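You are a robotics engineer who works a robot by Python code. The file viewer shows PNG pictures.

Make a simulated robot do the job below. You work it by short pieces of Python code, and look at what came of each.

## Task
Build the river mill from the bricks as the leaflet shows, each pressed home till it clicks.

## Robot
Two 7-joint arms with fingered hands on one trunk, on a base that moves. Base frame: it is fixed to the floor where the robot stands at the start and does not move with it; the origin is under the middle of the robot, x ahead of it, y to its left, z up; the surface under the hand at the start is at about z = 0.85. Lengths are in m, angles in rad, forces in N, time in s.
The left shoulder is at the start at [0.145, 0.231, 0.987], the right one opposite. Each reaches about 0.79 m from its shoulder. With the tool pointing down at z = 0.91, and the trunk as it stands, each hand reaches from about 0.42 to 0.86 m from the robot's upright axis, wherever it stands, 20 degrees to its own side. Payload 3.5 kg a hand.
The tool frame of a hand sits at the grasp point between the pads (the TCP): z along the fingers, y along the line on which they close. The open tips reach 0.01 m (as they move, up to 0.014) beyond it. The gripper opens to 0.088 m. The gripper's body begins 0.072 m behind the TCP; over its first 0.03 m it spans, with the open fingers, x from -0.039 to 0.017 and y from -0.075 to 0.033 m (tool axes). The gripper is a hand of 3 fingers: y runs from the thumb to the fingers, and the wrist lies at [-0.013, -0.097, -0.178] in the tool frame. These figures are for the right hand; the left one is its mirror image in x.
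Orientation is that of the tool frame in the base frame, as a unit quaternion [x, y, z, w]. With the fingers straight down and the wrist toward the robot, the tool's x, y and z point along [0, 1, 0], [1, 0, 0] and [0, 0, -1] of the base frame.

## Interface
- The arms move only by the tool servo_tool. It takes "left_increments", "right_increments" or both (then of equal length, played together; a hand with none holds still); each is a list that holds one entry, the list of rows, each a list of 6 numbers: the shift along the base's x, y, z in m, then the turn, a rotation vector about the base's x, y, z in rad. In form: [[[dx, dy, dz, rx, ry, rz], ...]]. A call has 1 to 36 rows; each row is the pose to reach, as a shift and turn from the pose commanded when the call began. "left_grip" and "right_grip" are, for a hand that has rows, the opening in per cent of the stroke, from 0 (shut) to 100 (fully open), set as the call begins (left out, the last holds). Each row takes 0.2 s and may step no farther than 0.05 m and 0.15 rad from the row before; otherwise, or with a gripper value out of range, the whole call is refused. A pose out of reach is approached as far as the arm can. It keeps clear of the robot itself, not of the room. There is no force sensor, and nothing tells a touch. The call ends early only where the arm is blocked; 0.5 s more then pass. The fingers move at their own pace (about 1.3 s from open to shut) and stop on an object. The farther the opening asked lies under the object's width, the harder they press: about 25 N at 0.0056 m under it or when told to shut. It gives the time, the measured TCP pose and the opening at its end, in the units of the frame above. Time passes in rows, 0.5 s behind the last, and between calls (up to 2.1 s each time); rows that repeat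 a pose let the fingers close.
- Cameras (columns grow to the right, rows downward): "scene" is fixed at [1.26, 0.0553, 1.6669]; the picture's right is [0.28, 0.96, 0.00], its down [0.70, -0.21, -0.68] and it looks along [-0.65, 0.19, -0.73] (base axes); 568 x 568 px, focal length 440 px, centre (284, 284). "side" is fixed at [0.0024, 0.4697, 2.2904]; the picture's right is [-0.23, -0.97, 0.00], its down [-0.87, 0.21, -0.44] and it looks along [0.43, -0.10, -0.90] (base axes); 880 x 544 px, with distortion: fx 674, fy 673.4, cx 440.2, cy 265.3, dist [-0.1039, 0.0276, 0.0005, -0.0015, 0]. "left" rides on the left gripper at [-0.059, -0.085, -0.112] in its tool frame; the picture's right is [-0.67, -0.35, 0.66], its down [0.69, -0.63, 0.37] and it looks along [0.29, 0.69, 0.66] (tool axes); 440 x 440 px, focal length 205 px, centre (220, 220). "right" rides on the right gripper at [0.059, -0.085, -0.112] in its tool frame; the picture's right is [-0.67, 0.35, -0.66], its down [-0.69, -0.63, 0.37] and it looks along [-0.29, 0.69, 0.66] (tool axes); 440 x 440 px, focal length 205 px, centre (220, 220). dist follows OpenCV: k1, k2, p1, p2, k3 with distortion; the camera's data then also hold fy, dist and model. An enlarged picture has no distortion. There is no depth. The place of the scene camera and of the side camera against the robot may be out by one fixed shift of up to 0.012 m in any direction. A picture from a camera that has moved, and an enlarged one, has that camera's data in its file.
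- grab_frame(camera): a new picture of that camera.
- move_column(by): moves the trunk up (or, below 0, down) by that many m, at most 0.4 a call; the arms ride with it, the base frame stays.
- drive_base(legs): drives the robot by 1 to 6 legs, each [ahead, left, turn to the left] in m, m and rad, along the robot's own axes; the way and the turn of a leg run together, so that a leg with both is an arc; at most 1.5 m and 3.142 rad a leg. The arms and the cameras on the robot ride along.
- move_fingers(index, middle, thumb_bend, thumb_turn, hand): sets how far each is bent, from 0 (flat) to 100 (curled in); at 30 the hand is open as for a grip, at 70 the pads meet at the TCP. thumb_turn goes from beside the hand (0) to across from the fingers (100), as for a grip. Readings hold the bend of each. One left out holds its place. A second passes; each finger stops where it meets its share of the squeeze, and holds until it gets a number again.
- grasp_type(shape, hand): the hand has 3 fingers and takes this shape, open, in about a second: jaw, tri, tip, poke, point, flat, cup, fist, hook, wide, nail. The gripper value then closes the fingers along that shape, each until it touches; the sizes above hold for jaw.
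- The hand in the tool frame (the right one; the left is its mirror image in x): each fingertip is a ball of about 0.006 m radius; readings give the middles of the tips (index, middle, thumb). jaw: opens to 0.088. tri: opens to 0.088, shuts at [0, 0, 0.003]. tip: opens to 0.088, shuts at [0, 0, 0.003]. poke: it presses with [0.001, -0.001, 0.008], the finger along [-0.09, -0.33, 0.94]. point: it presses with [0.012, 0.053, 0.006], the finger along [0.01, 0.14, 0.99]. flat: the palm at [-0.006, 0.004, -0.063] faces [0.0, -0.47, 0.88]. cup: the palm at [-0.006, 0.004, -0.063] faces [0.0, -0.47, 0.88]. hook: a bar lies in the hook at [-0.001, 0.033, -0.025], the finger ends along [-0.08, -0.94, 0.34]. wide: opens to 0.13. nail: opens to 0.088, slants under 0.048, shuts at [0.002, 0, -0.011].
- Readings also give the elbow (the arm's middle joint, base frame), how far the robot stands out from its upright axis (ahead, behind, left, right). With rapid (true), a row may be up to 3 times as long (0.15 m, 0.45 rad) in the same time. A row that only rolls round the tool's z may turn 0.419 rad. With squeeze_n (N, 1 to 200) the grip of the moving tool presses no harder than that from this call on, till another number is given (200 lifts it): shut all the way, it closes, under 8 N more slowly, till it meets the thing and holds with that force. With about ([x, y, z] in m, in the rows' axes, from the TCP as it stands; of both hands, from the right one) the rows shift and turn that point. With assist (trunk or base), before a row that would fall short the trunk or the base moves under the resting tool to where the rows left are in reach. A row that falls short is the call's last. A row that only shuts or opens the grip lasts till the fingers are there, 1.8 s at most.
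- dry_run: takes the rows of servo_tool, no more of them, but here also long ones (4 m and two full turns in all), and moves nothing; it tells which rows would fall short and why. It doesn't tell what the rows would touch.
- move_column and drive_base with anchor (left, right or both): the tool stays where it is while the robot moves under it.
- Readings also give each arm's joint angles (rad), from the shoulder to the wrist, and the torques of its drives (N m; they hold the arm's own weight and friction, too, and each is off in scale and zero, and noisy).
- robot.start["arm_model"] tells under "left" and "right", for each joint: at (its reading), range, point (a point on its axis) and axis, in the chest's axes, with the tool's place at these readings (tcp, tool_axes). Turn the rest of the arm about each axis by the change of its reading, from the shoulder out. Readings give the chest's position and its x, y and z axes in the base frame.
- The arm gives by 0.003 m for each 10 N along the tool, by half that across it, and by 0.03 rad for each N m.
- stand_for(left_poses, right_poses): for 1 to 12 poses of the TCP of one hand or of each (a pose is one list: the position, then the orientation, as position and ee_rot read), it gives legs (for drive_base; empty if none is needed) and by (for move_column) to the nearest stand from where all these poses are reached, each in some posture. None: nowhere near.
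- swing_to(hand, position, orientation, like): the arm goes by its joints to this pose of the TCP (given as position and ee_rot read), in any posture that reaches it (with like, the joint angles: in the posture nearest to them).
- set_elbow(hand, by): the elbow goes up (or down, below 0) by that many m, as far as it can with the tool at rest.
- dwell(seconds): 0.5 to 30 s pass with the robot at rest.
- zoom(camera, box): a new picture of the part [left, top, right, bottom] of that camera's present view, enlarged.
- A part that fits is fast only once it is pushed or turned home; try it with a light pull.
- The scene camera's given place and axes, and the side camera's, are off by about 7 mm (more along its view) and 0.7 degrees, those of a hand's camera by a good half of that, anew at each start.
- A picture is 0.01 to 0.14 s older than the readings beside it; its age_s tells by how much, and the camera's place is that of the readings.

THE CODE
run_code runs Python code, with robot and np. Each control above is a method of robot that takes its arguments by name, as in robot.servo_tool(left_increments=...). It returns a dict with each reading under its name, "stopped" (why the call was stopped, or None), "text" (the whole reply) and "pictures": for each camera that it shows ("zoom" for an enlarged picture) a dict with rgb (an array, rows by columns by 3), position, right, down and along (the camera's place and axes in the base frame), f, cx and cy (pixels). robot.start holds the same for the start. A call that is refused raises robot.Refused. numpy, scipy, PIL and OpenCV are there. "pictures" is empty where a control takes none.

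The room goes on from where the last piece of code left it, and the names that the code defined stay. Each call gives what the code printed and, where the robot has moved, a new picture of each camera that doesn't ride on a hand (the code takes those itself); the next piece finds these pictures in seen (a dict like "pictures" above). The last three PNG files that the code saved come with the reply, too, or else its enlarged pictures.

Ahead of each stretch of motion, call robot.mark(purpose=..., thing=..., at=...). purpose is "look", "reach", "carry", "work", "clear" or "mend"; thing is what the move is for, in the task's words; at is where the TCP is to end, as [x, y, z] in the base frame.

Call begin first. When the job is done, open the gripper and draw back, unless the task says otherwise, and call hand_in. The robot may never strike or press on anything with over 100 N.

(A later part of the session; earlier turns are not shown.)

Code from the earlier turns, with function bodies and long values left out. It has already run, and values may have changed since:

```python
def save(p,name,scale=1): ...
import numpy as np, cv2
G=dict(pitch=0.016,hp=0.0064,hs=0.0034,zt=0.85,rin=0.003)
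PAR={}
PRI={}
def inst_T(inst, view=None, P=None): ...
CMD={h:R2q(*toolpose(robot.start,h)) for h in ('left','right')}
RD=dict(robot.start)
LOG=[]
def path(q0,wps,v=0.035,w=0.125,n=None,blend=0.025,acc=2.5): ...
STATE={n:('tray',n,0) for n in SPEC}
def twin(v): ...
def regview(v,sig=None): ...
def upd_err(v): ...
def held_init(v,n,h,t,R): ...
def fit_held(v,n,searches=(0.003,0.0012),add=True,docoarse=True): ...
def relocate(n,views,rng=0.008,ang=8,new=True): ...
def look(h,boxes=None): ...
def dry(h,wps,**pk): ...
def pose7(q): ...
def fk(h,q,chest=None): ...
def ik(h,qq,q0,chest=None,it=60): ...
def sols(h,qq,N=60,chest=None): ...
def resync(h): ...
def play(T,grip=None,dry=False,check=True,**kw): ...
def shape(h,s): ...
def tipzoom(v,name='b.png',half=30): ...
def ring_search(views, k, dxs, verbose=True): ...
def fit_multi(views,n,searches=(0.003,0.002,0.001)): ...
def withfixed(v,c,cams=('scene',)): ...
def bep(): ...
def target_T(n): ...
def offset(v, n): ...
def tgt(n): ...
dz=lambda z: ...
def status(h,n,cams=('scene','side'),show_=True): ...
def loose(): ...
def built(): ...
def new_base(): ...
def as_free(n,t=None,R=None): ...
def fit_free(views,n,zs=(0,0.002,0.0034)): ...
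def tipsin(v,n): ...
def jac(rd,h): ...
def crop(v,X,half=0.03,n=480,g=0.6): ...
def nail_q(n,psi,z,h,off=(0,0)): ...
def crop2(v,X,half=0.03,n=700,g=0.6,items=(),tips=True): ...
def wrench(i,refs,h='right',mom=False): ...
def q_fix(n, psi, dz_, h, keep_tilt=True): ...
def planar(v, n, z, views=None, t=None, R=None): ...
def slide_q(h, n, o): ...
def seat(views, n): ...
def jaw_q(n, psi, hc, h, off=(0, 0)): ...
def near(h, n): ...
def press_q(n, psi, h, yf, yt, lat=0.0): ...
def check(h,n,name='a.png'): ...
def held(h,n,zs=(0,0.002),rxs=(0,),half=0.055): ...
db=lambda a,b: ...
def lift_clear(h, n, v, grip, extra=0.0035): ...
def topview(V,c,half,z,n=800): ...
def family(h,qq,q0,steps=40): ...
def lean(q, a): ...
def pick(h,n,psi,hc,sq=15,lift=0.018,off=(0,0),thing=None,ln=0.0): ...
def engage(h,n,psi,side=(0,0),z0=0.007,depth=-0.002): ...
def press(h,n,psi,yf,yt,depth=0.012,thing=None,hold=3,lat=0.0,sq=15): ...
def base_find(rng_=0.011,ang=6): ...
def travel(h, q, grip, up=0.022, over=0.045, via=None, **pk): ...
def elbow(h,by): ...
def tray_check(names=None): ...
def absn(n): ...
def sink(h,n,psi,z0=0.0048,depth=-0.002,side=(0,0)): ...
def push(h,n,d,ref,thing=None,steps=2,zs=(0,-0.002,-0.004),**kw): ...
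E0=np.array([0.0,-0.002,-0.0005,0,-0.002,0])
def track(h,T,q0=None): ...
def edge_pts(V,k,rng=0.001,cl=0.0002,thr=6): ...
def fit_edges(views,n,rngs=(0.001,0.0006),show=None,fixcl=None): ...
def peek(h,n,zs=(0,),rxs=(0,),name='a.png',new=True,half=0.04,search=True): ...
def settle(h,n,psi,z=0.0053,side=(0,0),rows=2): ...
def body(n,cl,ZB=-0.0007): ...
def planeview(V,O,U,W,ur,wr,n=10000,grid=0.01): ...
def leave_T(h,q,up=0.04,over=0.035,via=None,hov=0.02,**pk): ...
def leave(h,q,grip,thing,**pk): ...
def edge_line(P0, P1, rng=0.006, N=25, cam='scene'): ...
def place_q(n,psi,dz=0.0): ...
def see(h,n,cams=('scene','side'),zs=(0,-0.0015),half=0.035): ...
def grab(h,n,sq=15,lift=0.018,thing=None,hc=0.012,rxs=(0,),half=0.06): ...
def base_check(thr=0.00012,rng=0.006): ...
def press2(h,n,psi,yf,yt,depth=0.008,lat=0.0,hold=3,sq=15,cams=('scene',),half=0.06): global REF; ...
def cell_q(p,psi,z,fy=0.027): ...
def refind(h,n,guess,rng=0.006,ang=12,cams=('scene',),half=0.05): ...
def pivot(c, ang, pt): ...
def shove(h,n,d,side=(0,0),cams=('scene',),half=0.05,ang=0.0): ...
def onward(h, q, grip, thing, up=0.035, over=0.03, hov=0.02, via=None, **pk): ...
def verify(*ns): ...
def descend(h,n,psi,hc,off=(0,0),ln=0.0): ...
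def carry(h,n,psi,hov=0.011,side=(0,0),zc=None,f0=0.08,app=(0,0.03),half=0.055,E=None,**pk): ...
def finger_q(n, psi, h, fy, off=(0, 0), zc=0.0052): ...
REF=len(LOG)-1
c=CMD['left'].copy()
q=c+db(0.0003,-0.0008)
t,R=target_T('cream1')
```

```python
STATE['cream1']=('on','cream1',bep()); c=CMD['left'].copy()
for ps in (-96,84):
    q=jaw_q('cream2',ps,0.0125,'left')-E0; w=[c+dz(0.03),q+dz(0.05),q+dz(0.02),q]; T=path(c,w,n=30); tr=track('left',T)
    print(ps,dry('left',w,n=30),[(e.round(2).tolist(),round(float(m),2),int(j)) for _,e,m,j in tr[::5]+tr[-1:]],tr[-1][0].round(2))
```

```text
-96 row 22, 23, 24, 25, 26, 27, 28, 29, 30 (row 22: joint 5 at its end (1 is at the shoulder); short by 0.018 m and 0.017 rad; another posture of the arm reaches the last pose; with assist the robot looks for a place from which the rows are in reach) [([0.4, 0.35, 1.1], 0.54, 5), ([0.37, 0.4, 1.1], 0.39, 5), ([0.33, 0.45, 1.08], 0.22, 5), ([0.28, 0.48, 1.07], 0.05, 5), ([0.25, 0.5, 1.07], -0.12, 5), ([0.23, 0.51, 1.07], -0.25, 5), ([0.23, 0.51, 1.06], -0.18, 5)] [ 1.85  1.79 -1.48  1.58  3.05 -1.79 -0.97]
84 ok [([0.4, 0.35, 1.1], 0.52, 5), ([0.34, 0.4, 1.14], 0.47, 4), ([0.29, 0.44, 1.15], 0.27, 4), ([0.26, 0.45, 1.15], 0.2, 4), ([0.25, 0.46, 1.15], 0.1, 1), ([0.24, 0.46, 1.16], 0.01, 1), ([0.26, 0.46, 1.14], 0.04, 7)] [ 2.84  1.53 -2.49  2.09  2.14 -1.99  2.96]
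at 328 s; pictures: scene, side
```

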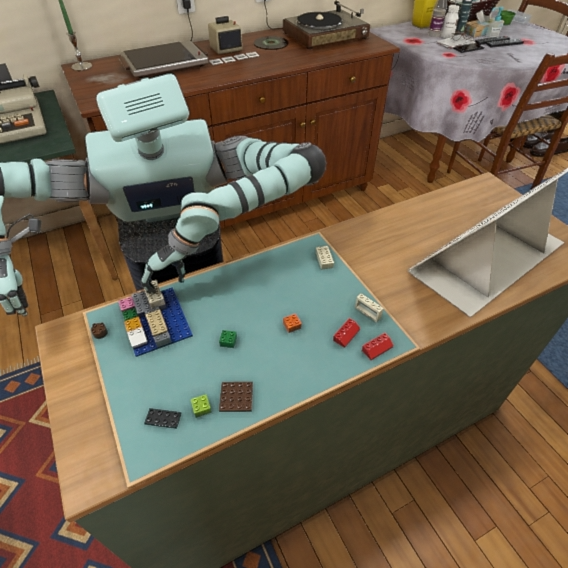

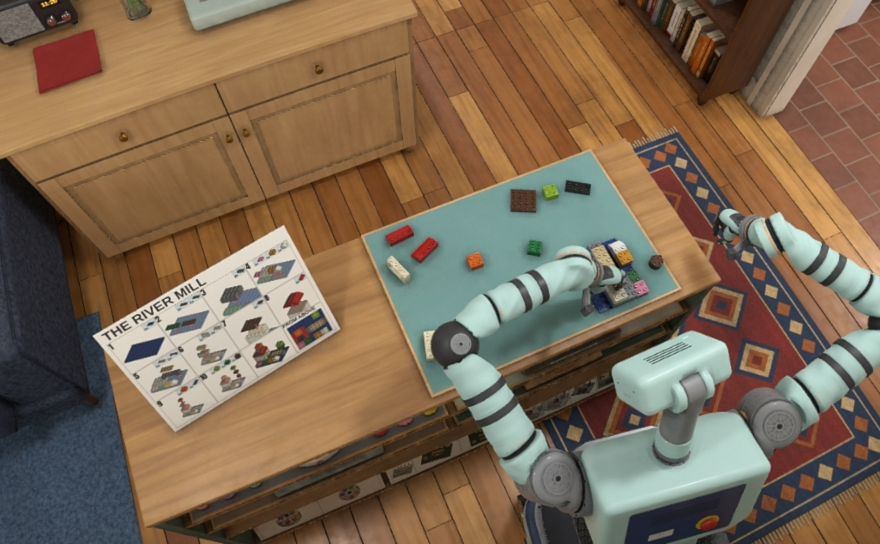

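```python
q96=jaw_q('cream2',-96,0.0125,'left')-E0
for dps in (0,8,14):
    q=q96.copy(); q[5]+=np.radians(dps); w=[c+dz(0.03),q+dz(0.05),q+dz(0.02),q]; tr=track('left',path(c,w,n=30)); print(dps,dry('left',w,n=30)[:90],tr[-1][0].round(2),round(min(m for _,e,m,j in tr),2))
f=family('left',q96,tr[-1][0],24); print([(k,round(float(e[2]),2),qq.round(2).tolist()) for k,qq,e,m in f[::4]])
f=family('left',c,np.array(RD['left_joint angles']),16); print([(k,round(float(e[2]),2),qq.round(2).tolist()) for k,qq,e,m in f[::4]])
```

```text
0 row 22, 23, 24, 25, 26, 27, 28, 29, 30 (row 22: joint 5 at its end (1 is at the shoulder); [ 1.85  1.79 -1.48  1.58  3.05 -1.79 -0.97] -0.25
8 row 24, 25, 26, 27 (row 24: joint 5 at its end (1 is at the shoulder); short by 0.016 m an [ 1.87  1.84 -1.51  1.63  2.99 -1.67 -0.92] -0.19
14 ok [ 1.89  1.87 -1.53  1.67  2.94 -1.58 -0.87] -0.13
[(-23, 1.01, [1.06, 1.68, -0.5, 1.55, 2.99, -1.97, -0.75]), (-19, 1.02, [1.18, 1.73, -0.68, 1.55, 3.01, -1.92, -0.81]), (-15, 1.03, [1.32, 1.75, -0.86, 1.56, 3.02, -1.88, -0.86]), (-11, 1.04, [1.47, 1.77, -1.04, 1.57, 3.03, -1.85, -0.9]), (-7, 1.05, [1.62, 1.78, -1.22, 1.57, 3.04, -1.82, -0.93]), (-3, 1.06, [1.78, 1.79, -1.4, 1.58, 3.04, -1.8, -0.96]), (0, 1.06, [1.9, 1.79, -1.53, 1.58, 3.05, -1.79, -0.98]), (4, 1.07, [2.05, 1.79, -1.71, 1.58, 3.05, -1.77, -1.01]), (8, 1.07, [2.21, 1.79, -1.89, 1.57, 3.06, -1.75, -1.04]), (12, 1.08, [2.36, 1.77, -2.07, 1.57, 3.07, -1.73, -1.07]), (16, 1.09, [2.51, 1.76, -2.25, 1.56, 3.09, -1.71, -1.11]), (20, 1.1, [2.65, 1.73, -2.43, 1.56, 3.11, -1.68, -1.15])]
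[(-15, 0.99, [1.8, 0.89, -0.95, 1.81, 2.13, -1.44, 0.35]), (-11, 1.02, [1.9, 0.94, -1.09, 1.82, 2.17, -1.31, 0.28]), (-7, 1.05, [2.01, 0.98, -1.24, 1.82, 2.21, -1.19, 0.21]), (-3, 1.07, [2.12, 1.0, -1.39, 1.82, 2.27, -1.07, 0.13]), (0, 1.09, [2.21, 1.01, -1.5, 1.82, 2.31, -0.99, 0.07]), (4, 1.12, [2.32, 1.01, -1.65, 1.82, 2.39, -0.9, -0.03]), (8, 1.14, [2.42, 1.0, -1.79, 1.82, 2.49, -0.81, -0.13]), (12, 1.16, [2.51, 0.98, -1.92, 1.82, 2.6, -0.74, -0.25])]
at 328 s; pictures: scene, side
```

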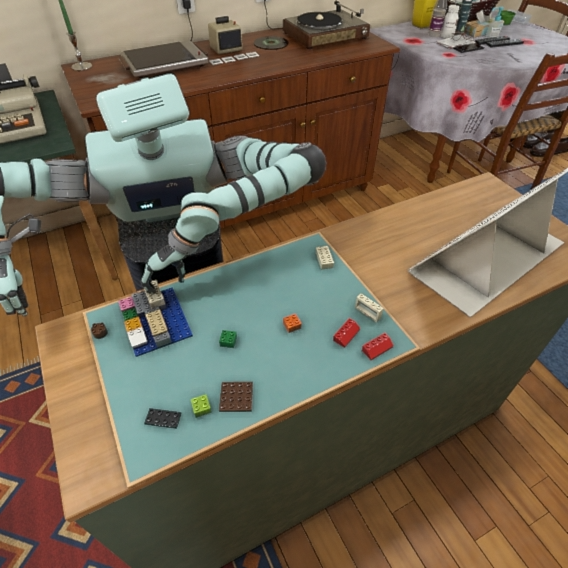

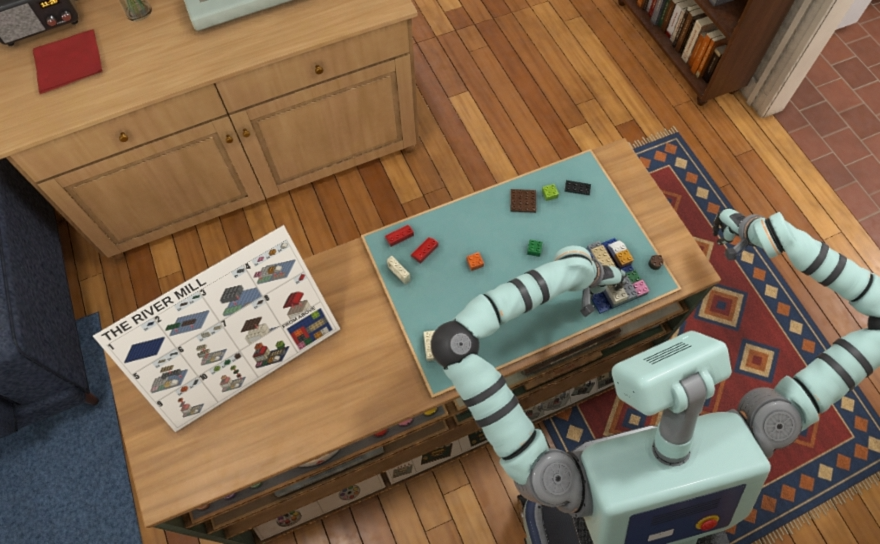

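```python
for dps in (0,6,12):
  for ln in (0.0,0.06,0.12):
    for sd_ in (0,0.08,-0.08):
        q=q96.copy(); q[5]+=np.radians(dps); q=lean(q,ln); q[3:5]+=sd_*np.array([np.cos(q[5]),np.sin(q[5])]); w=[c+dz(0.02),q+dz(0.035),q+dz(0.02),q]; tr=track('left',path(c,w,n=16)); print(dps,ln,sd_,tr[-1][0][4].round(2),round(min(m for _,e,m,j in tr),2),end=' | ')
    print()
```

```text
0 0.0 0 3.04 -0.22 | 0 0.0 0.08 3.0 -0.18 | 0 0.0 -0.08 3.09 -0.27 | 
0 0.06 0 2.98 -0.16 | 0 0.06 0.08 2.94 -0.11 | 0 0.06 -0.08 3.03 -0.21 | 
0 0.12 0 2.92 -0.1 | 0 0.12 0.08 2.87 -0.05 | 0 0.12 -0.08 2.97 -0.16 | 
6 0.0 0 3.0 -0.17 | 6 0.0 0.08 2.96 -0.13 | 6 0.0 -0.08 3.05 -0.23 | 
6 0.06 0 2.94 -0.12 | 6 0.06 0.08 2.89 -0.06 | 6 0.06 -0.08 2.99 -0.17 | 
6 0.12 0 2.88 -0.06 | 6 0.12 0.08 2.83 -0.0 | 6 0.12 -0.08 2.93 -0.12 | 
12 0.0 0 2.96 -0.12 | 12 0.0 0.08 2.91 -0.07 | 12 0.0 -0.08 3.01 -0.18 | 
12 0.06 0 2.89 -0.07 | 12 0.06 0.08 2.84 -0.01 | 12 0.06 -0.08 2.95 -0.13 | 
12 0.12 0 2.83 -0.01 | 12 0.12 0.08 2.78 0.05 | 12 0.12 -0.08 2.9 -0.08 |
at 328 s; pictures: none, as the robot has not moved
```

```python
def onward(h,q,grip,thing,up=0.035,over=0.03,hov=0.02,via=None,back=(0,0),**pk):
    c0=CMD[h].copy(); c=c0+db(*back); T=path(c,[c+dz(up)]+(via or [])+[q+dz(hov+over),q+dz(hov)],blend=0.015,**pk); T=np.vstack([c0+db(*back)*0.7+dz(0.006),c+dz(0.013),T[np.argmax(T[:,2]>c[2]+0.019):]]); tr=track(h,T)
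    print('rows',len(T),'elbow min %.2f'%min(e[2] for _,e,m,j in tr),'margin %.2f'%min(m for _,e,m,j in tr)); robot.mark(purpose='reach',thing=thing,at=[float(x) for x in q[:3]])
    play({h:T},{h:grip}); print(RD[h+'_elbow'])
q=jaw_q('cream2',-6,0.0105,'left')-np.array([0.0005,-0.002,-0.0012,0.004,0,0.002])
onward('left',q,84,'second cream 2x4 brick',up=0.032,back=(-0.001,-0.004))
verify('cream1'); v=near('left','cream2')
```

```text
rows 17 elbow min 1.05 margin 0.30
left t 332.8 pos [0.4924 0.3864 0.8926] psi -6.2 err mm [ 1.  -3.  -0.8] mrad [ 4. -3.  2.] gap 0.0721 tips [[-4.7, 43.2, 3.3], [9.0, 43.2, 2.7], [0.1, -44.3, 1.3]]
[0.1349, 0.5253, 1.0526]
base moved mm [-0.58  6.4 ] deg 2.09 n 51 res 0.3 NEW
cream1 seat: z 0.02 +- 0.06 lean [0.37 0.02] res [0.3 0.2 0.3 0.1 0.3 0.2 0.3 0.1]
[('orange', 4, 0.3)] dv [-0.2  0.7 -0.7  0.8  1.2  1.1]
err [ 0.5 -3.4 -1.   3.3 -3.7  4.9]
cream2 coarse [0.7438 0.     0.     0.    ] [('left', 7, np.float64(0.2)), ('scene', 3, np.float64(1.2))] [ 0.4921  0.3882 -0.1068]
moved [ 0.1 -0.2  0.8]
tips in part frame [[43.3, -6.8, 31.5], [43.3, 6.9, 32.1], [-44.2, -2.2, 33.2]] part z over mat 0.0
at 333 s; pictures: scene, side, a.png
```

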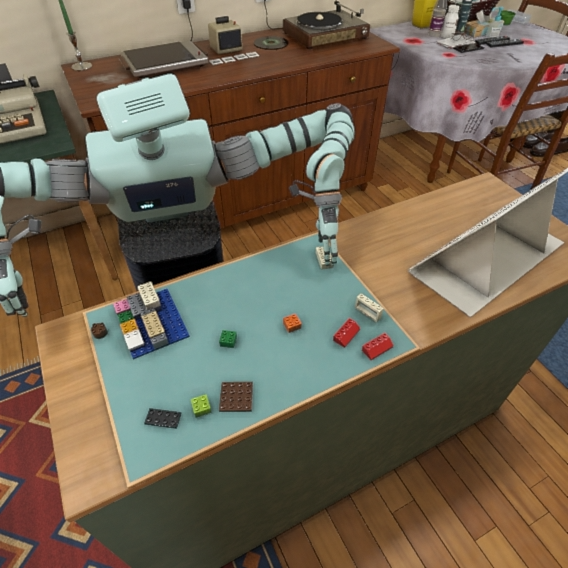

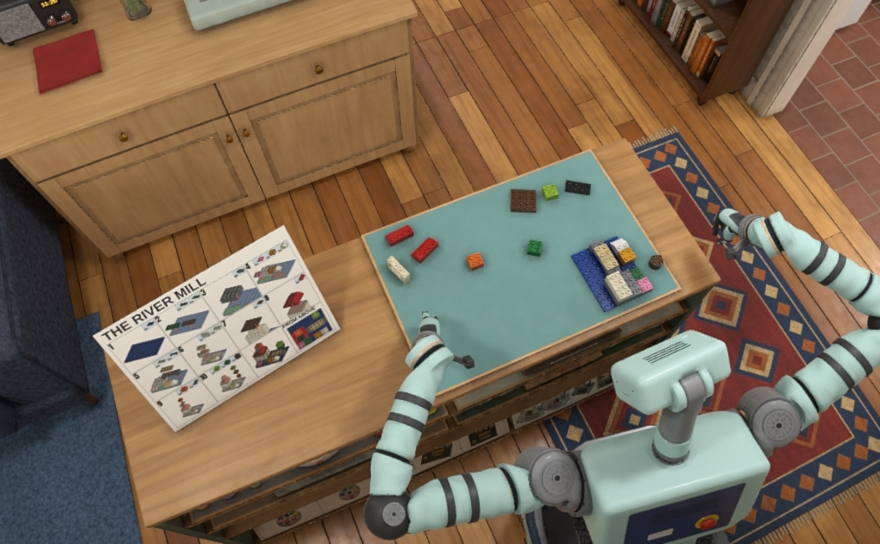

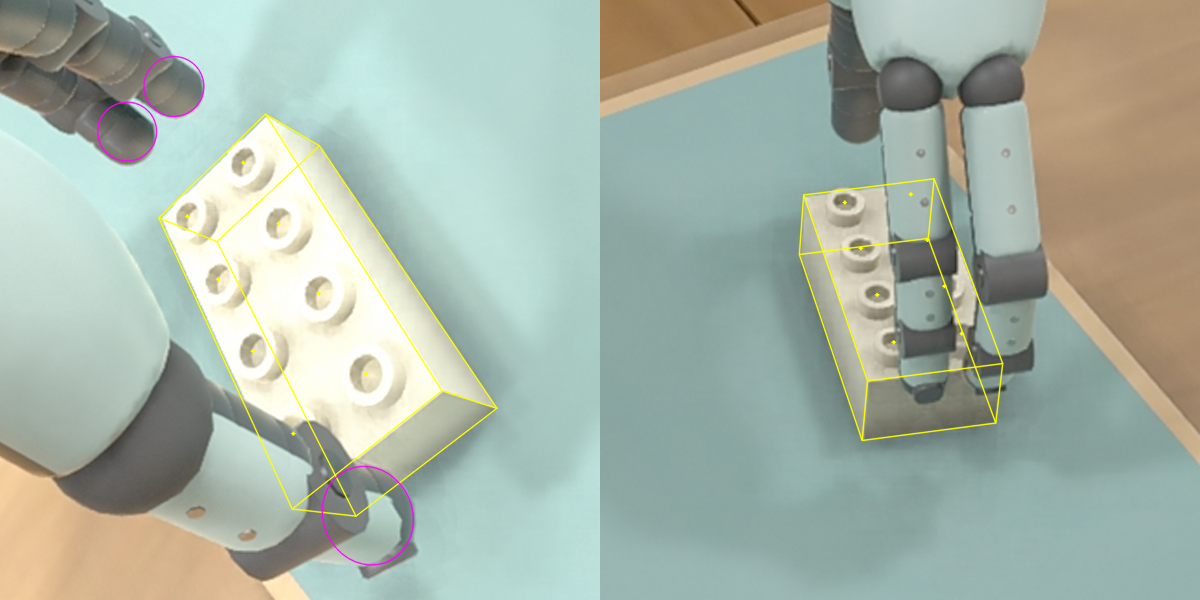

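```python
k=STATE['base']; R=inst_T(k)[1]; PAR[k][:2]-=(R@[0,G['pitch'],0])[:2]; PRI[k]=(PAR[k].copy(),PRI[k][1]); V=base_check(); print(PAR[STATE['base']],np.degrees(PAR[STATE['base']][2]))
verify('cream1','tan')
c=inst_T(STATE['base'])[0]; save(crop2(V,c+[0,0,0.015],0.11,900,items=[STATE[n] for n in built()]),'a.png')
print([(k,PAR[k].round(4)) for k in PAR if k[0]=='tray' and k[1]=='base'][0])
```

```text
base moved mm [-0.02 -0.01] deg 0.01 n 76 res 0.3 same
[ 0.57267934 -0.0608928   0.20011826] 11.46593150764035
base moved mm [-0.02 -0.01] deg 0.01 n 76 res 0.2 same
cream1 seat: z -0.10 +- 0.04 lean [ 0.31 -0.07] res [0.3 0.2 0.5 0.5 0.3 0.4 0.2 1.  0.6 0.4 0.5 0.3 0.3 0.4 0.6 0.6]
tan seat: z -0.03 +- 0.04 lean [ 0.26 -0.03] res [0.7 0.9 0.5 0.5 0.5 0.7 0.4 0.8 1.  0.8 1.  0.7 1.  0.6 0.9 0.7]
(('tray', 'base', 0), array([ 0.5714, -0.0581,  0.1888]))
at 333 s; pictures: a.png
```

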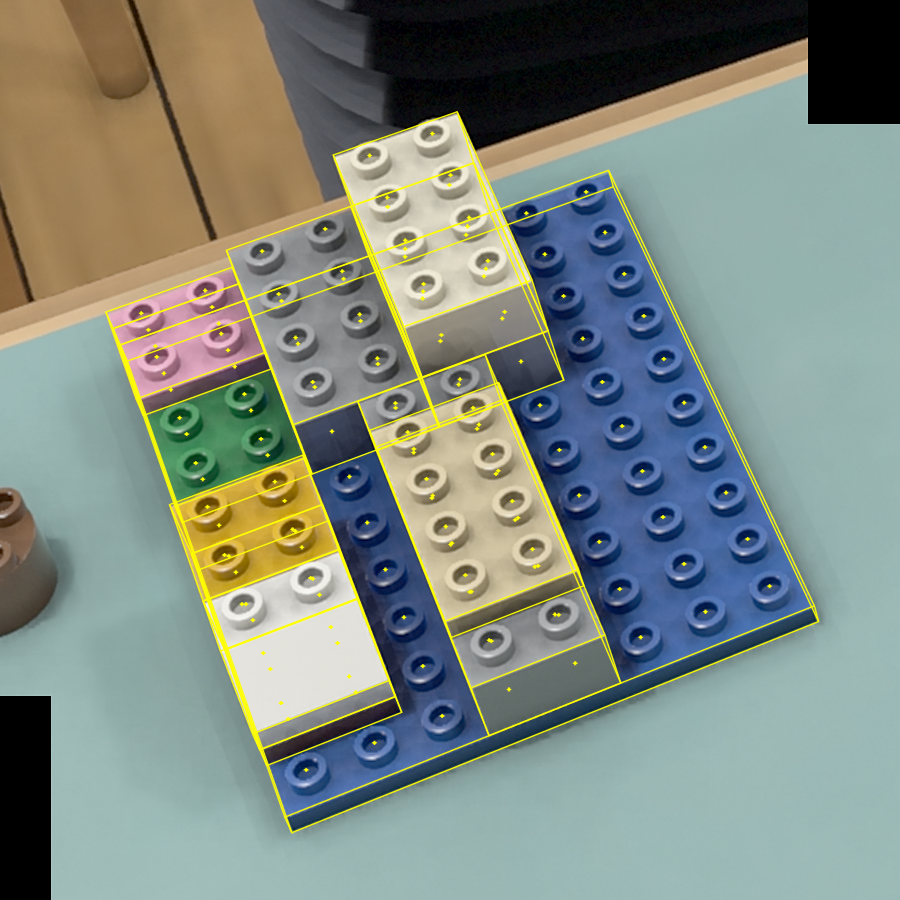

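```python
descend('left','cream2',-6,0.0095); v=grab('left','cream2',sq=15,thing='second cream 2x4 brick',lift=0.018); print(RD['left_elbow'])
```

```text
left t 333.8 pos [0.4917 0.3894 0.8705] psi -6.1 err mm [ 0.2 -1.2 -1.8] mrad [5. 0. 6.] gap 0.0721 tips [[-4.7, 43.2, 3.3], [9.0, 43.2, 2.7], [0.1, -44.3, 1.3]]
left t 334.9 pos [0.4917 0.3894 0.8705] psi -6.1 err mm [ 0.2 -1.2 -1.8] mrad [5. 0. 6.] gap 0.0586 tips [[-5.3, 34.8, 3.1], [9.0, 35.9, 2.5], [-0.2, -35.7, 3.0]]
[('orange', 4, 0.3)] dv [ 0.1  0.1 -0.7  0.4  0.9  0. ]
left t 335.9 pos [0.4916 0.3898 0.8899] psi -6.1 err mm [ 0.1 -0.8 -0.4] mrad [5. 0. 6.] gap 0.058 tips [[-5.3, 34.8, 3.1], [10.1, 34.9, 2.5], [0.7, -36.0, 3.3]]
[('orange', 4, 0.3)] dv [ 0.1  0.5  0.1  0.3 -0.1  0.7]
err [ 0.3 -2.2 -0.7  4.6  0.2  5.3]
search [ 5.299e-01 -3.000e-04  3.000e-04  0.000e+00] [0 0 0 0 0 0]
cream2 in hand [('left', 7, 0.5), ('scene', 2, 0.4)] t [ 0.28 -0.15 12.73] rot deg [-0.    1.08  0.26] sd [0.12 0.07 0.06] [0.14 0.3  0.09]
cream2 edges [88, 91] inl 177/204 shift [ 0.09  0.01 -0.01  0.83  3.27  1.05] sd [0.04 0.05 0.05 1.77 1.85 0.97] cl 0.20
tips in part frame [[35.0, -5.2, 9.6], [35.0, 10.2, 9.9], [-35.8, 0.3, 9.6]] part z over mat 19.1
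[0.137, 0.5248, 1.0561]
at 336 s; pictures: scene, side, a.png
```

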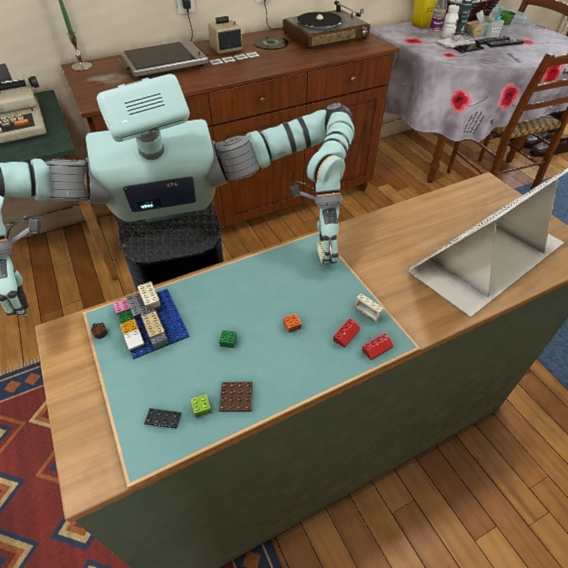

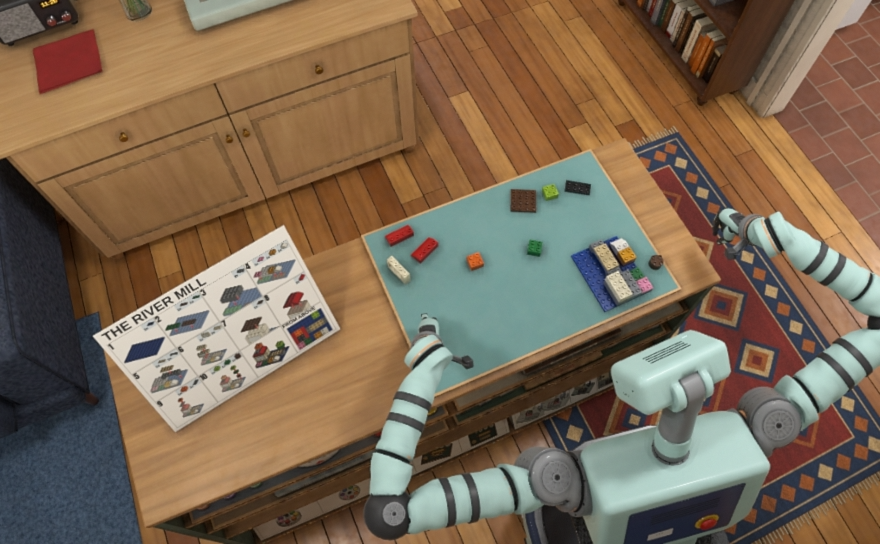

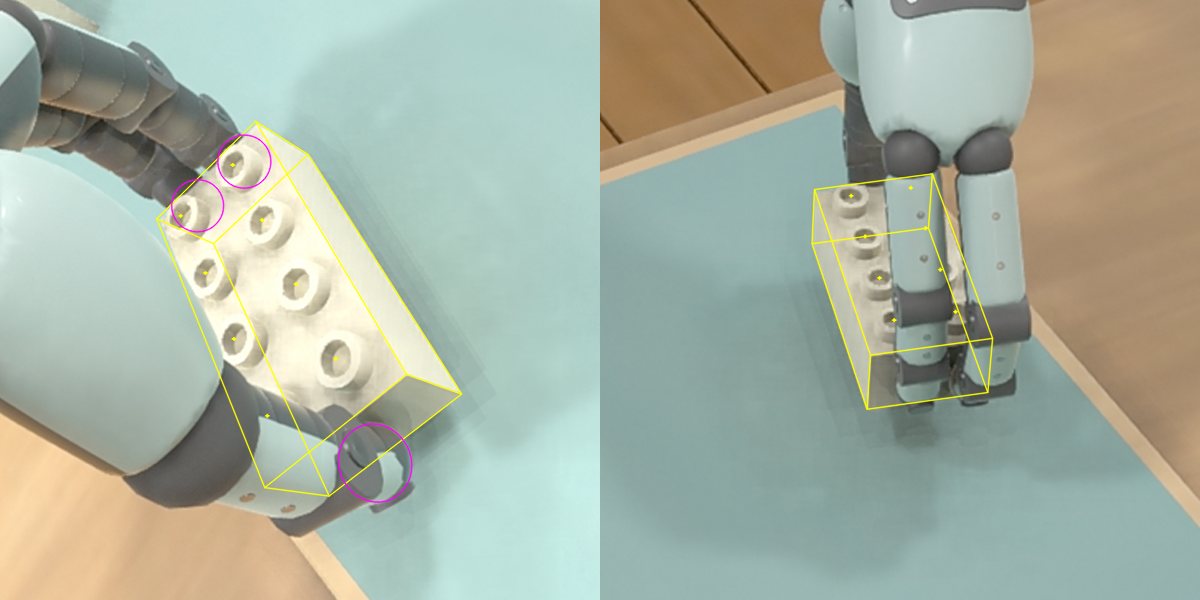

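```python
v,o=carry('left','cream2',11,E=np.array([-0.001,-0.0018,-0.001,0,-0.004,0]))
```

```text
rows 16 elbow min 1.06 margin 0.19
left t 340.2 pos [ 0.5244 -0.055   0.9275] psi 11.9 err mm [ 0.7 -2.   0.2] mrad [ 2. -2.  1.] gap 0.0579 tips [[-5.3, 34.8, 3.1], [10.1, 34.9, 2.5], [0.7, -36.0, 3.3]]
[0.3831, 0.2051, 1.1748]
base moved mm [-0.03  0.01] deg -0.00 n 67 res 0.3 same
[('base', 3, 0.4), ('gplate', 4, 0.3), ('gray1', 8, 0.6), ('pink', 4, 0.6), ('amber', 4, 0.4), ('arch', 3, 0.1), ('tan', 6, 0.3)] dv [ 0.2  1.9 -0.8  0.   1.7  0.9]
err [-0.1 -1.4 -0.2  3.  -1.   1. ]
search [0.6182 0.     0.     0.    ] [0 0 0 0 0 0]
cream2 in hand [('left', 7, 0.4)] t [ 0.48  0.   12.77] rot deg [0.08 1.32 0.25] sd [0.25 0.38 0.37] [0.27 0.31 0.12]
cream2 edges [89, 53] inl 139/163 shift [-0.04  0.08 -0.01 -2.9   1.5   2.01] sd [0.05 0.09 0.09 2.31 2.3  1.19] cl 0.20
tips in part frame [[34.8, -5.2, 9.5], [34.8, 10.2, 9.8], [-36.0, 0.2, 9.7]] part z over mat 56.6
cream2 off home: mm [ 1.11  0.33 11.73] yaw -0.00 lean deg [ 0.01 -0.34]
at 340 s; pictures: scene, side, a.png
```

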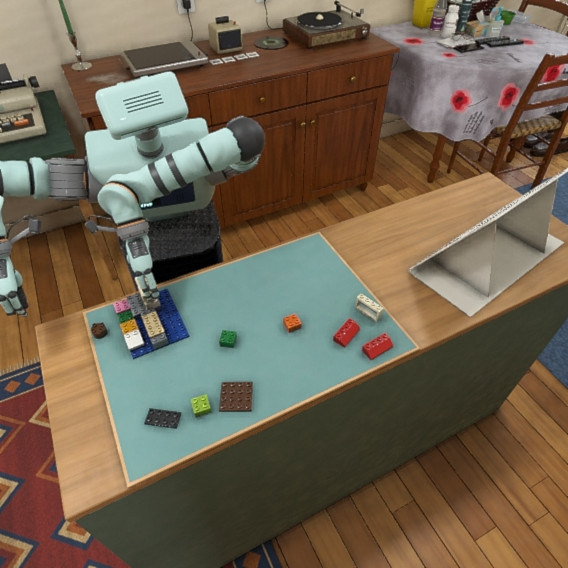

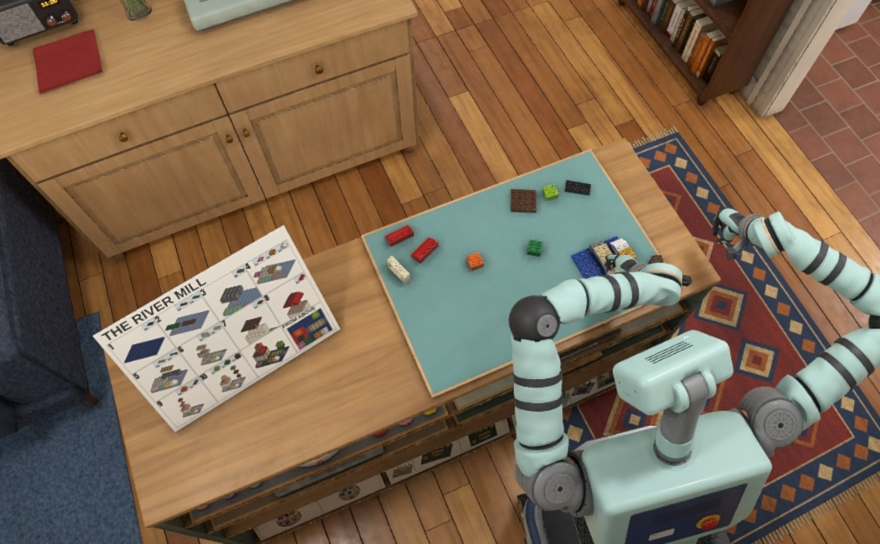

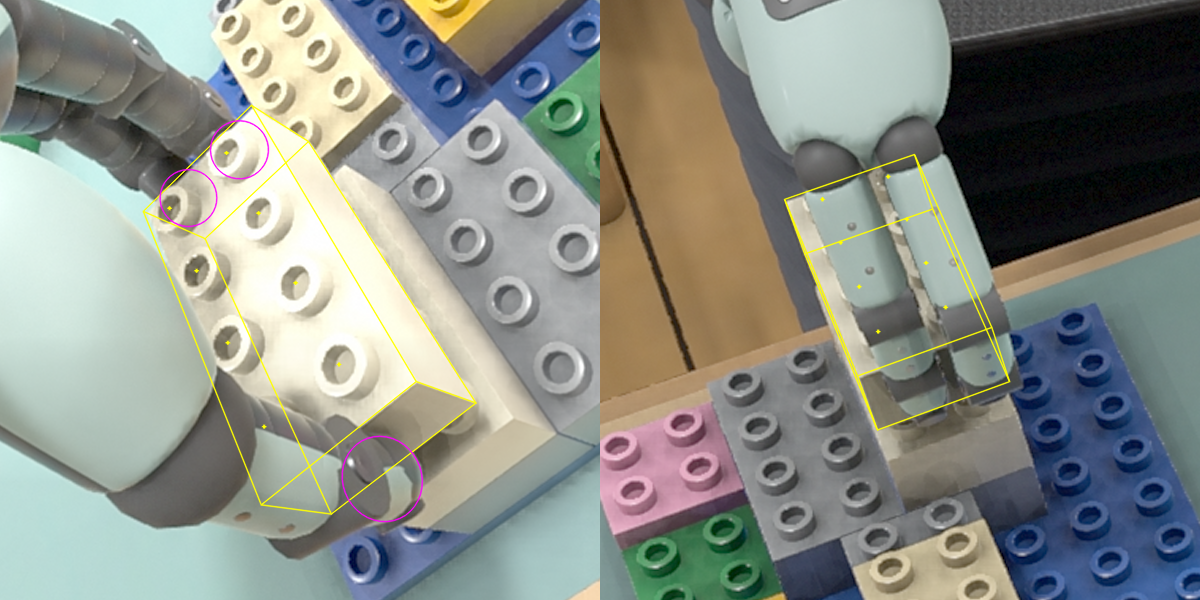

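```python
v,o=settle('left','cream2',11,z=0.0055)
if np.hypot(*o[0][:2])<0.0011 and abs(o[1])<0.6:
    REF=len(LOG)-1; v,o=sink('left','cream2',11,depth=-0.0015)
```

```text
left t 341.1 pos [ 0.5223 -0.0538  0.9211] psi 11.9 err mm [-0.4 -0.3  0. ] mrad [ 8. -1.  1.] gap 0.0579 tips [[-5.3, 34.8, 3.1], [10.1, 34.9, 2.5], [0.7, -36.0, 3.3]]
[('base', 3, 0.7), ('gplate', 4, 0.4), ('gray1', 8, 0.4), ('pink', 4, 0.6), ('amber', 4, 0.7), ('white', 2, 0.6), ('arch', 3, 0.5), ('tan', 7, 0.4)] dv [-0.8 -0.3 -1.2 -1.3  1.1  1.6]
err [ 0.3 -0.4 -0.6  8.7  1.1  1. ]
search [0.6487 0.     0.     0.    ] [0 0 0 0 0 0]
cream2 in hand [('left', 7, 0.4)] t [ 0.52  0.07 12.85] rot deg [0.05 1.38 0.26] sd [0.25 0.38 0.37] [0.27 0.31 0.12]
cream2 edges [91, 56] inl 134/168 shift [-0.07 -0.05 -0.12 -0.73  1.42  1.15] sd [0.04 0.09 0.08 2.16 2.07 1.16] cl 0.20
tips in part frame [[34.9, -5.3, 9.6], [34.9, 10.1, 9.8], [-36.0, 0.2, 9.6]] part z over mat 50.0
cream2 off home: mm [0.56 0.94 5.15] yaw 0.05 lean deg [ 0.15 -0.4 ]
left t 342.1 pos [ 0.5236 -0.0548  0.9177] psi 12.0 err mm [ 1.3 -0.3  3.3] mrad [ 0. -4.  3.] gap 0.0577 tips [[-4.0, 35.0, 2.8], [10.1, 34.9, 2.5], [0.7, -36.0, 3.3]]
force [ -1.4   2.3 -10.1]
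base moved mm [-0.23 -0.09] deg 0.10 n 67 res 0.2 NEW
[('base', 4, 0.5), ('gplate', 4, 0.2), ('gray1', 8, 0.5), ('pink', 4, 0.5), ('amber', 4, 0.7), ('white', 2, 0.6), ('arch', 3, 0.2), ('tan', 7, 0.6)] dv [-1.2  0.6 -0.5 -0.1  1.9  1.4]
err [ 0.1 -1.1  3.1  2.7 -3.   2.4]
search [6.245e-01 9.000e-04 6.000e-04 0.000e+00] [0 0 0 0 0 0]
cream2 in hand [('left', 7, 0.5)] t [ 0.88  0.02 11.69] rot deg [0.13 2.2  0.27] sd [0.25 0.38 0.37] [0.27 0.31 0.12]
cream2 edges [88, 48] inl 133/157 shift [ 0.13  0.1   0.08 -0.75  5.64  0.71] sd [0.05 0.08 0.08 2.07 2.12 1.12] cl 0.20
tips in part frame [[34.9, -4.4, 9.0], [34.7, 9.7, 8.7], [-36.1, -0.2, 8.6]] part z over mat 48.1
cream2 off home: mm [ 0.07 -0.01  3.2 ] yaw -0.02 lean deg [-0.07 -0.68]
at 342 s; pictures: scene, side, a.png
```

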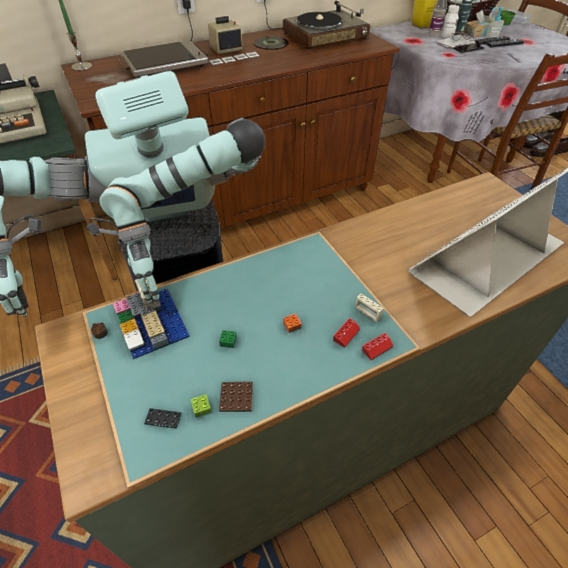

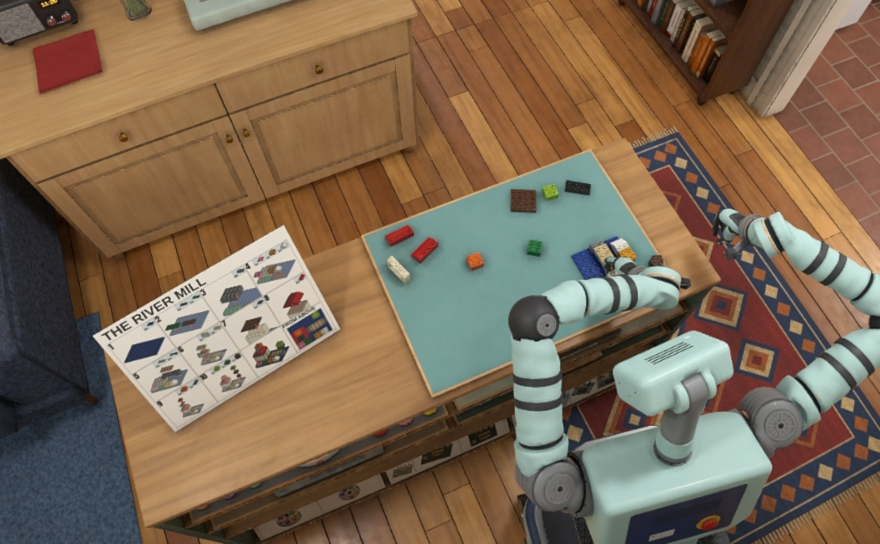

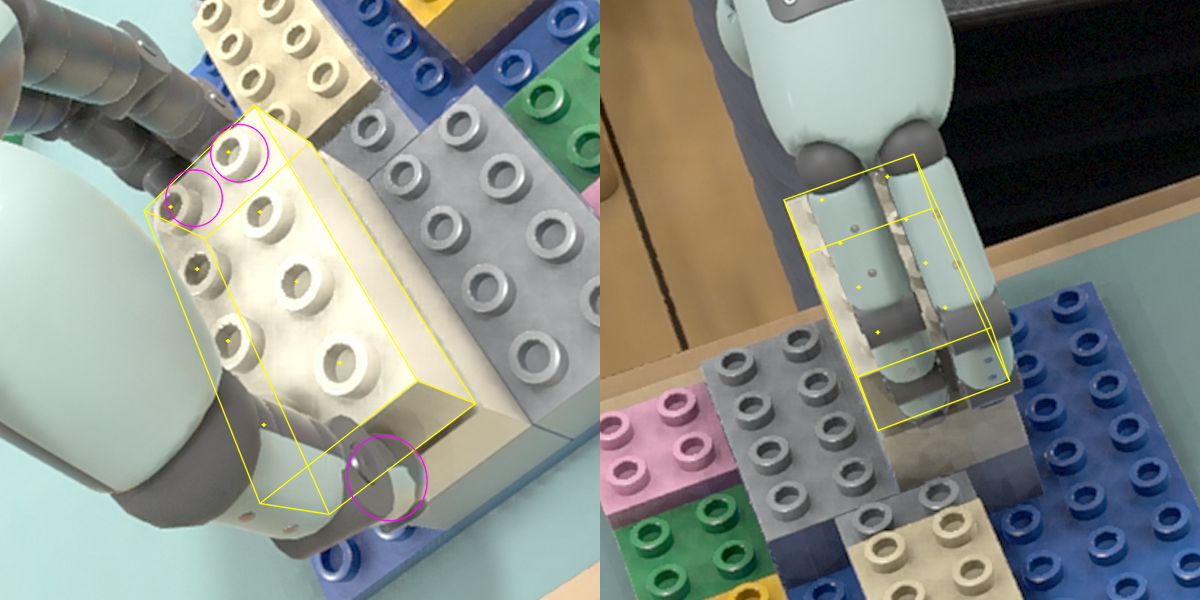

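```python
ER=np.array([-0.0003,-0.001,-0.0005,0.003,-0.001,0.001]); qp,g=press_q('cream2',11,'left',0.024,-0.024,lat=0.001); qp=pivot(qp,-0.08,np.array([0.002,0.0233,0.0035]))-ER; c=CMD['left'].copy()
robot.mark(purpose='work',thing='second cream 2x4 brick',at=[float(x) for x in (qp+dz(-0.005))[:3]])
m=qp+dz(0.012); w=c.copy(); w[2]=m[2]
play({'left':np.array([c+dz(0.001),c+dz(0.006),c+dz(0.018),w+(m-w)*0.3])},{'left':78})
play({'left':np.array([w+(m-w)*0.7,m,m+dz(-0.002)])},{'left':g})
base_check(); t,R=target_T('cream2'); as_free('cream2',t+[0,0,0.003],R); v,o=see('left','cream2',cams=('scene',),zs=(0,),half=0.05); upd_err(v)
```

```text
left t 343.3 pos [ 0.5237 -0.0571  0.9438] psi 11.8 err mm [ 1.3 -2.5 -2. ] mrad [5. 4. 0.] gap 0.0675 tips [[-4.6, 40.5, 3.6], [9.8, 39.9, 2.7], [1.2, -41.0, 1.7]]
left t 344.3 pos [ 0.5226 -0.0551  0.943 ] psi 11.5 err mm [ 0.  -0.1 -0.8] mrad [6. 3. 0.] gap 0.0382 tips [[-4.4, 24.7, 3.6], [9.4, 26.0, 3.0], [0.1, -24.7, 2.5]]
base moved mm [-0.   -0.01] deg -0.00 n 67 res 0.2 same
[('base', 3, 1.4), ('gplate', 4, 0.7), ('gray1', 8, 0.4), ('pink', 4, 0.3), ('amber', 4, 0.9), ('arch', 3, 0.5), ('tan', 7, 0.5), ('round', 4, 0.8)] dv [-0.7  0.7 -0.3 -0.4  1.4 -0.8]
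err [-0.1 -0.6 -1.3  5.9  2.9 -0.5]
score 0.55 [('left', 5, 0.3)]
cream2 edges [105, 52] inl 156/174 shift [ 0.11  0.08 -0.02  7.08 -0.37 -2.35] sd [0.06 0.05 0.07 2.44 2.12 1.16] cl 0.20
cream2 off home: mm [ 0.09 -0.04  3.3 ] yaw -0.04 lean deg [-0.21 -0.66]
tips in part frame [[25.0, -4.6, 34.9], [26.3, 9.2, 35.5], [-24.4, -0.1, 32.3]] part z over mat 48.2
at 344 s; pictures: scene, side, a.png
```

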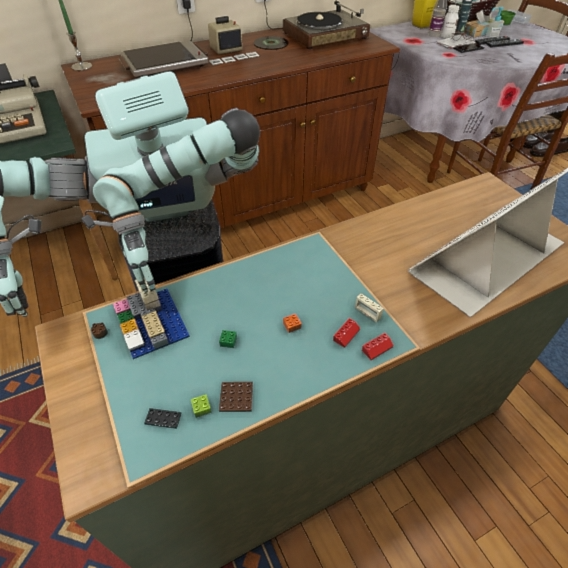

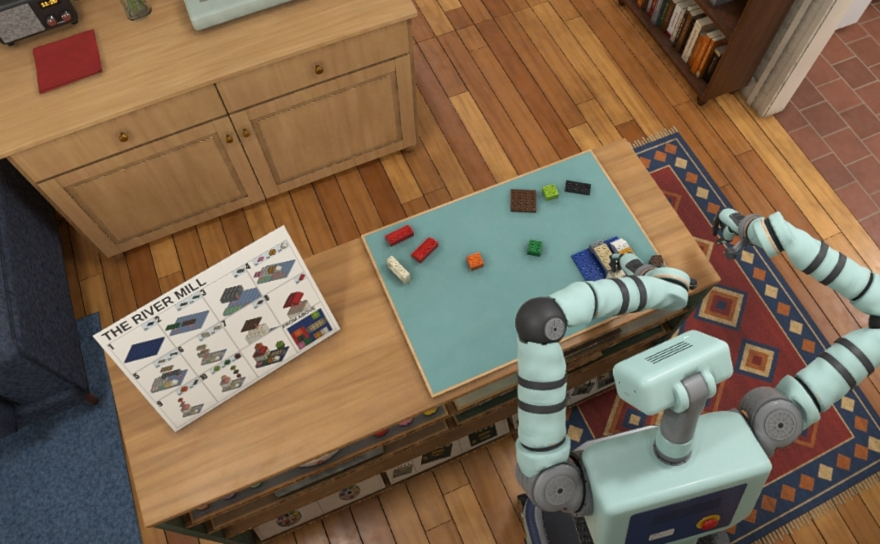

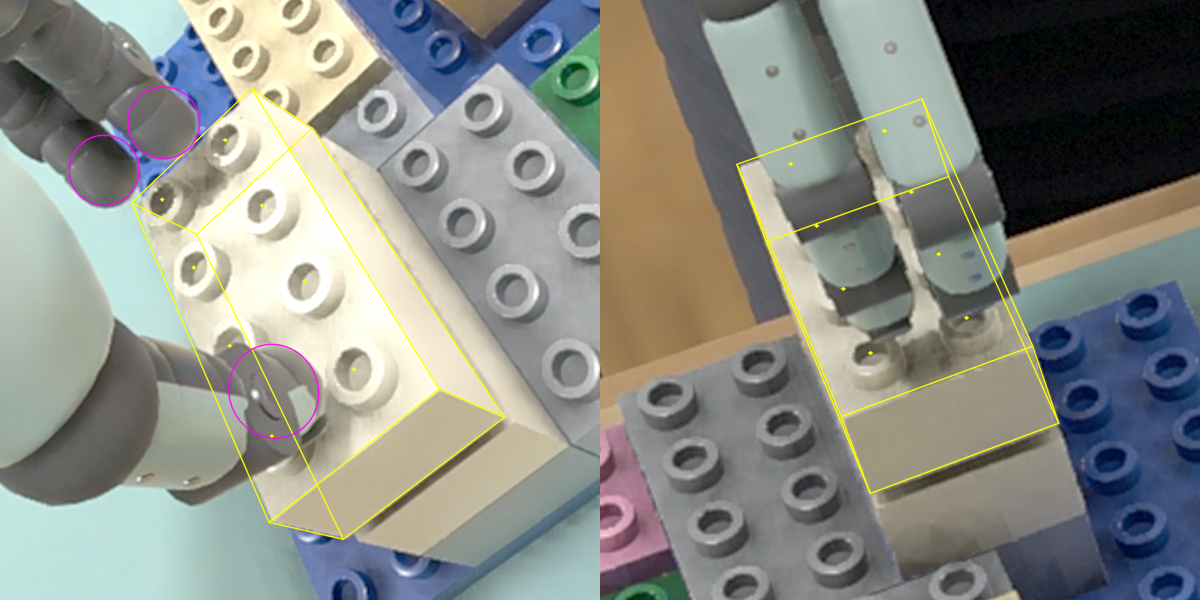

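```python
REF=len(LOG)-1; c=CMD['left'].copy(); q=c+db(-0.001,-0.0006)
play({'left':np.array([q+dz(-0.0045),q+dz(-0.010)+db(0,0.0003),q+dz(-0.015)+db(0.0005,0.0008),q+dz(-0.020)+db(0.001,0.0012)])}); print('force',wrench(len(LOG)-1,[REF],'left')[0])
base_check(); t,R=target_T('cream2'); as_free('cream2',t,R); v,o=see('left','cream2',cams=('scene',),zs=(0,0.001,0.002,0.003),half=0.05)
```

```text
left t 345.6 pos [ 0.5221 -0.0578  0.9363] psi 11.5 err mm [-0.4 -3.4 12.5] mrad [-0.  5.  0.] gap 0.0367 tips [[-4.4, 24.7, 3.6], [8.8, 23.6, 3.2], [1.2, -21.2, 1.3]]
force [ -6.8   2.3 -37.5]
base moved mm [0.02 0.  ] deg -0.01 n 67 res 0.2 same
[('base', 4, 0.7), ('gplate', 4, 0.7), ('gray1', 8, 0.4), ('pink', 4, 0.3), ('amber', 4, 0.8), ('white', 1, 0.5), ('arch', 3, 0.7), ('tan', 7, 0.4), ('round', 4, 0.7)] dv [-1.1  1.6  0.2 -1.6  0.6 -0.1]
err [-1.2 -2.7 12.5  0.8  5.8 -0. ]
score 0.33 [('left', 4, 0.4)]
cream2 edges [102, 53] inl 141/170 shift [ 0.13 -0.15 -0.   -5.28 -3.04 -2.14] sd [0.08 0.08 0.07 3.18 2.43 1.34] cl 0.20
cream2 off home: mm [ 0.04 -0.11  1.53] yaw 0.02 lean deg [-2.69 -0.21]
tips in part frame [[24.8, -6.2, 29.3], [23.8, 7.0, 29.6], [-21.1, -0.5, 30.4]] part z over mat 46.4
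at 346 s; pictures: scene, side, a.png
```

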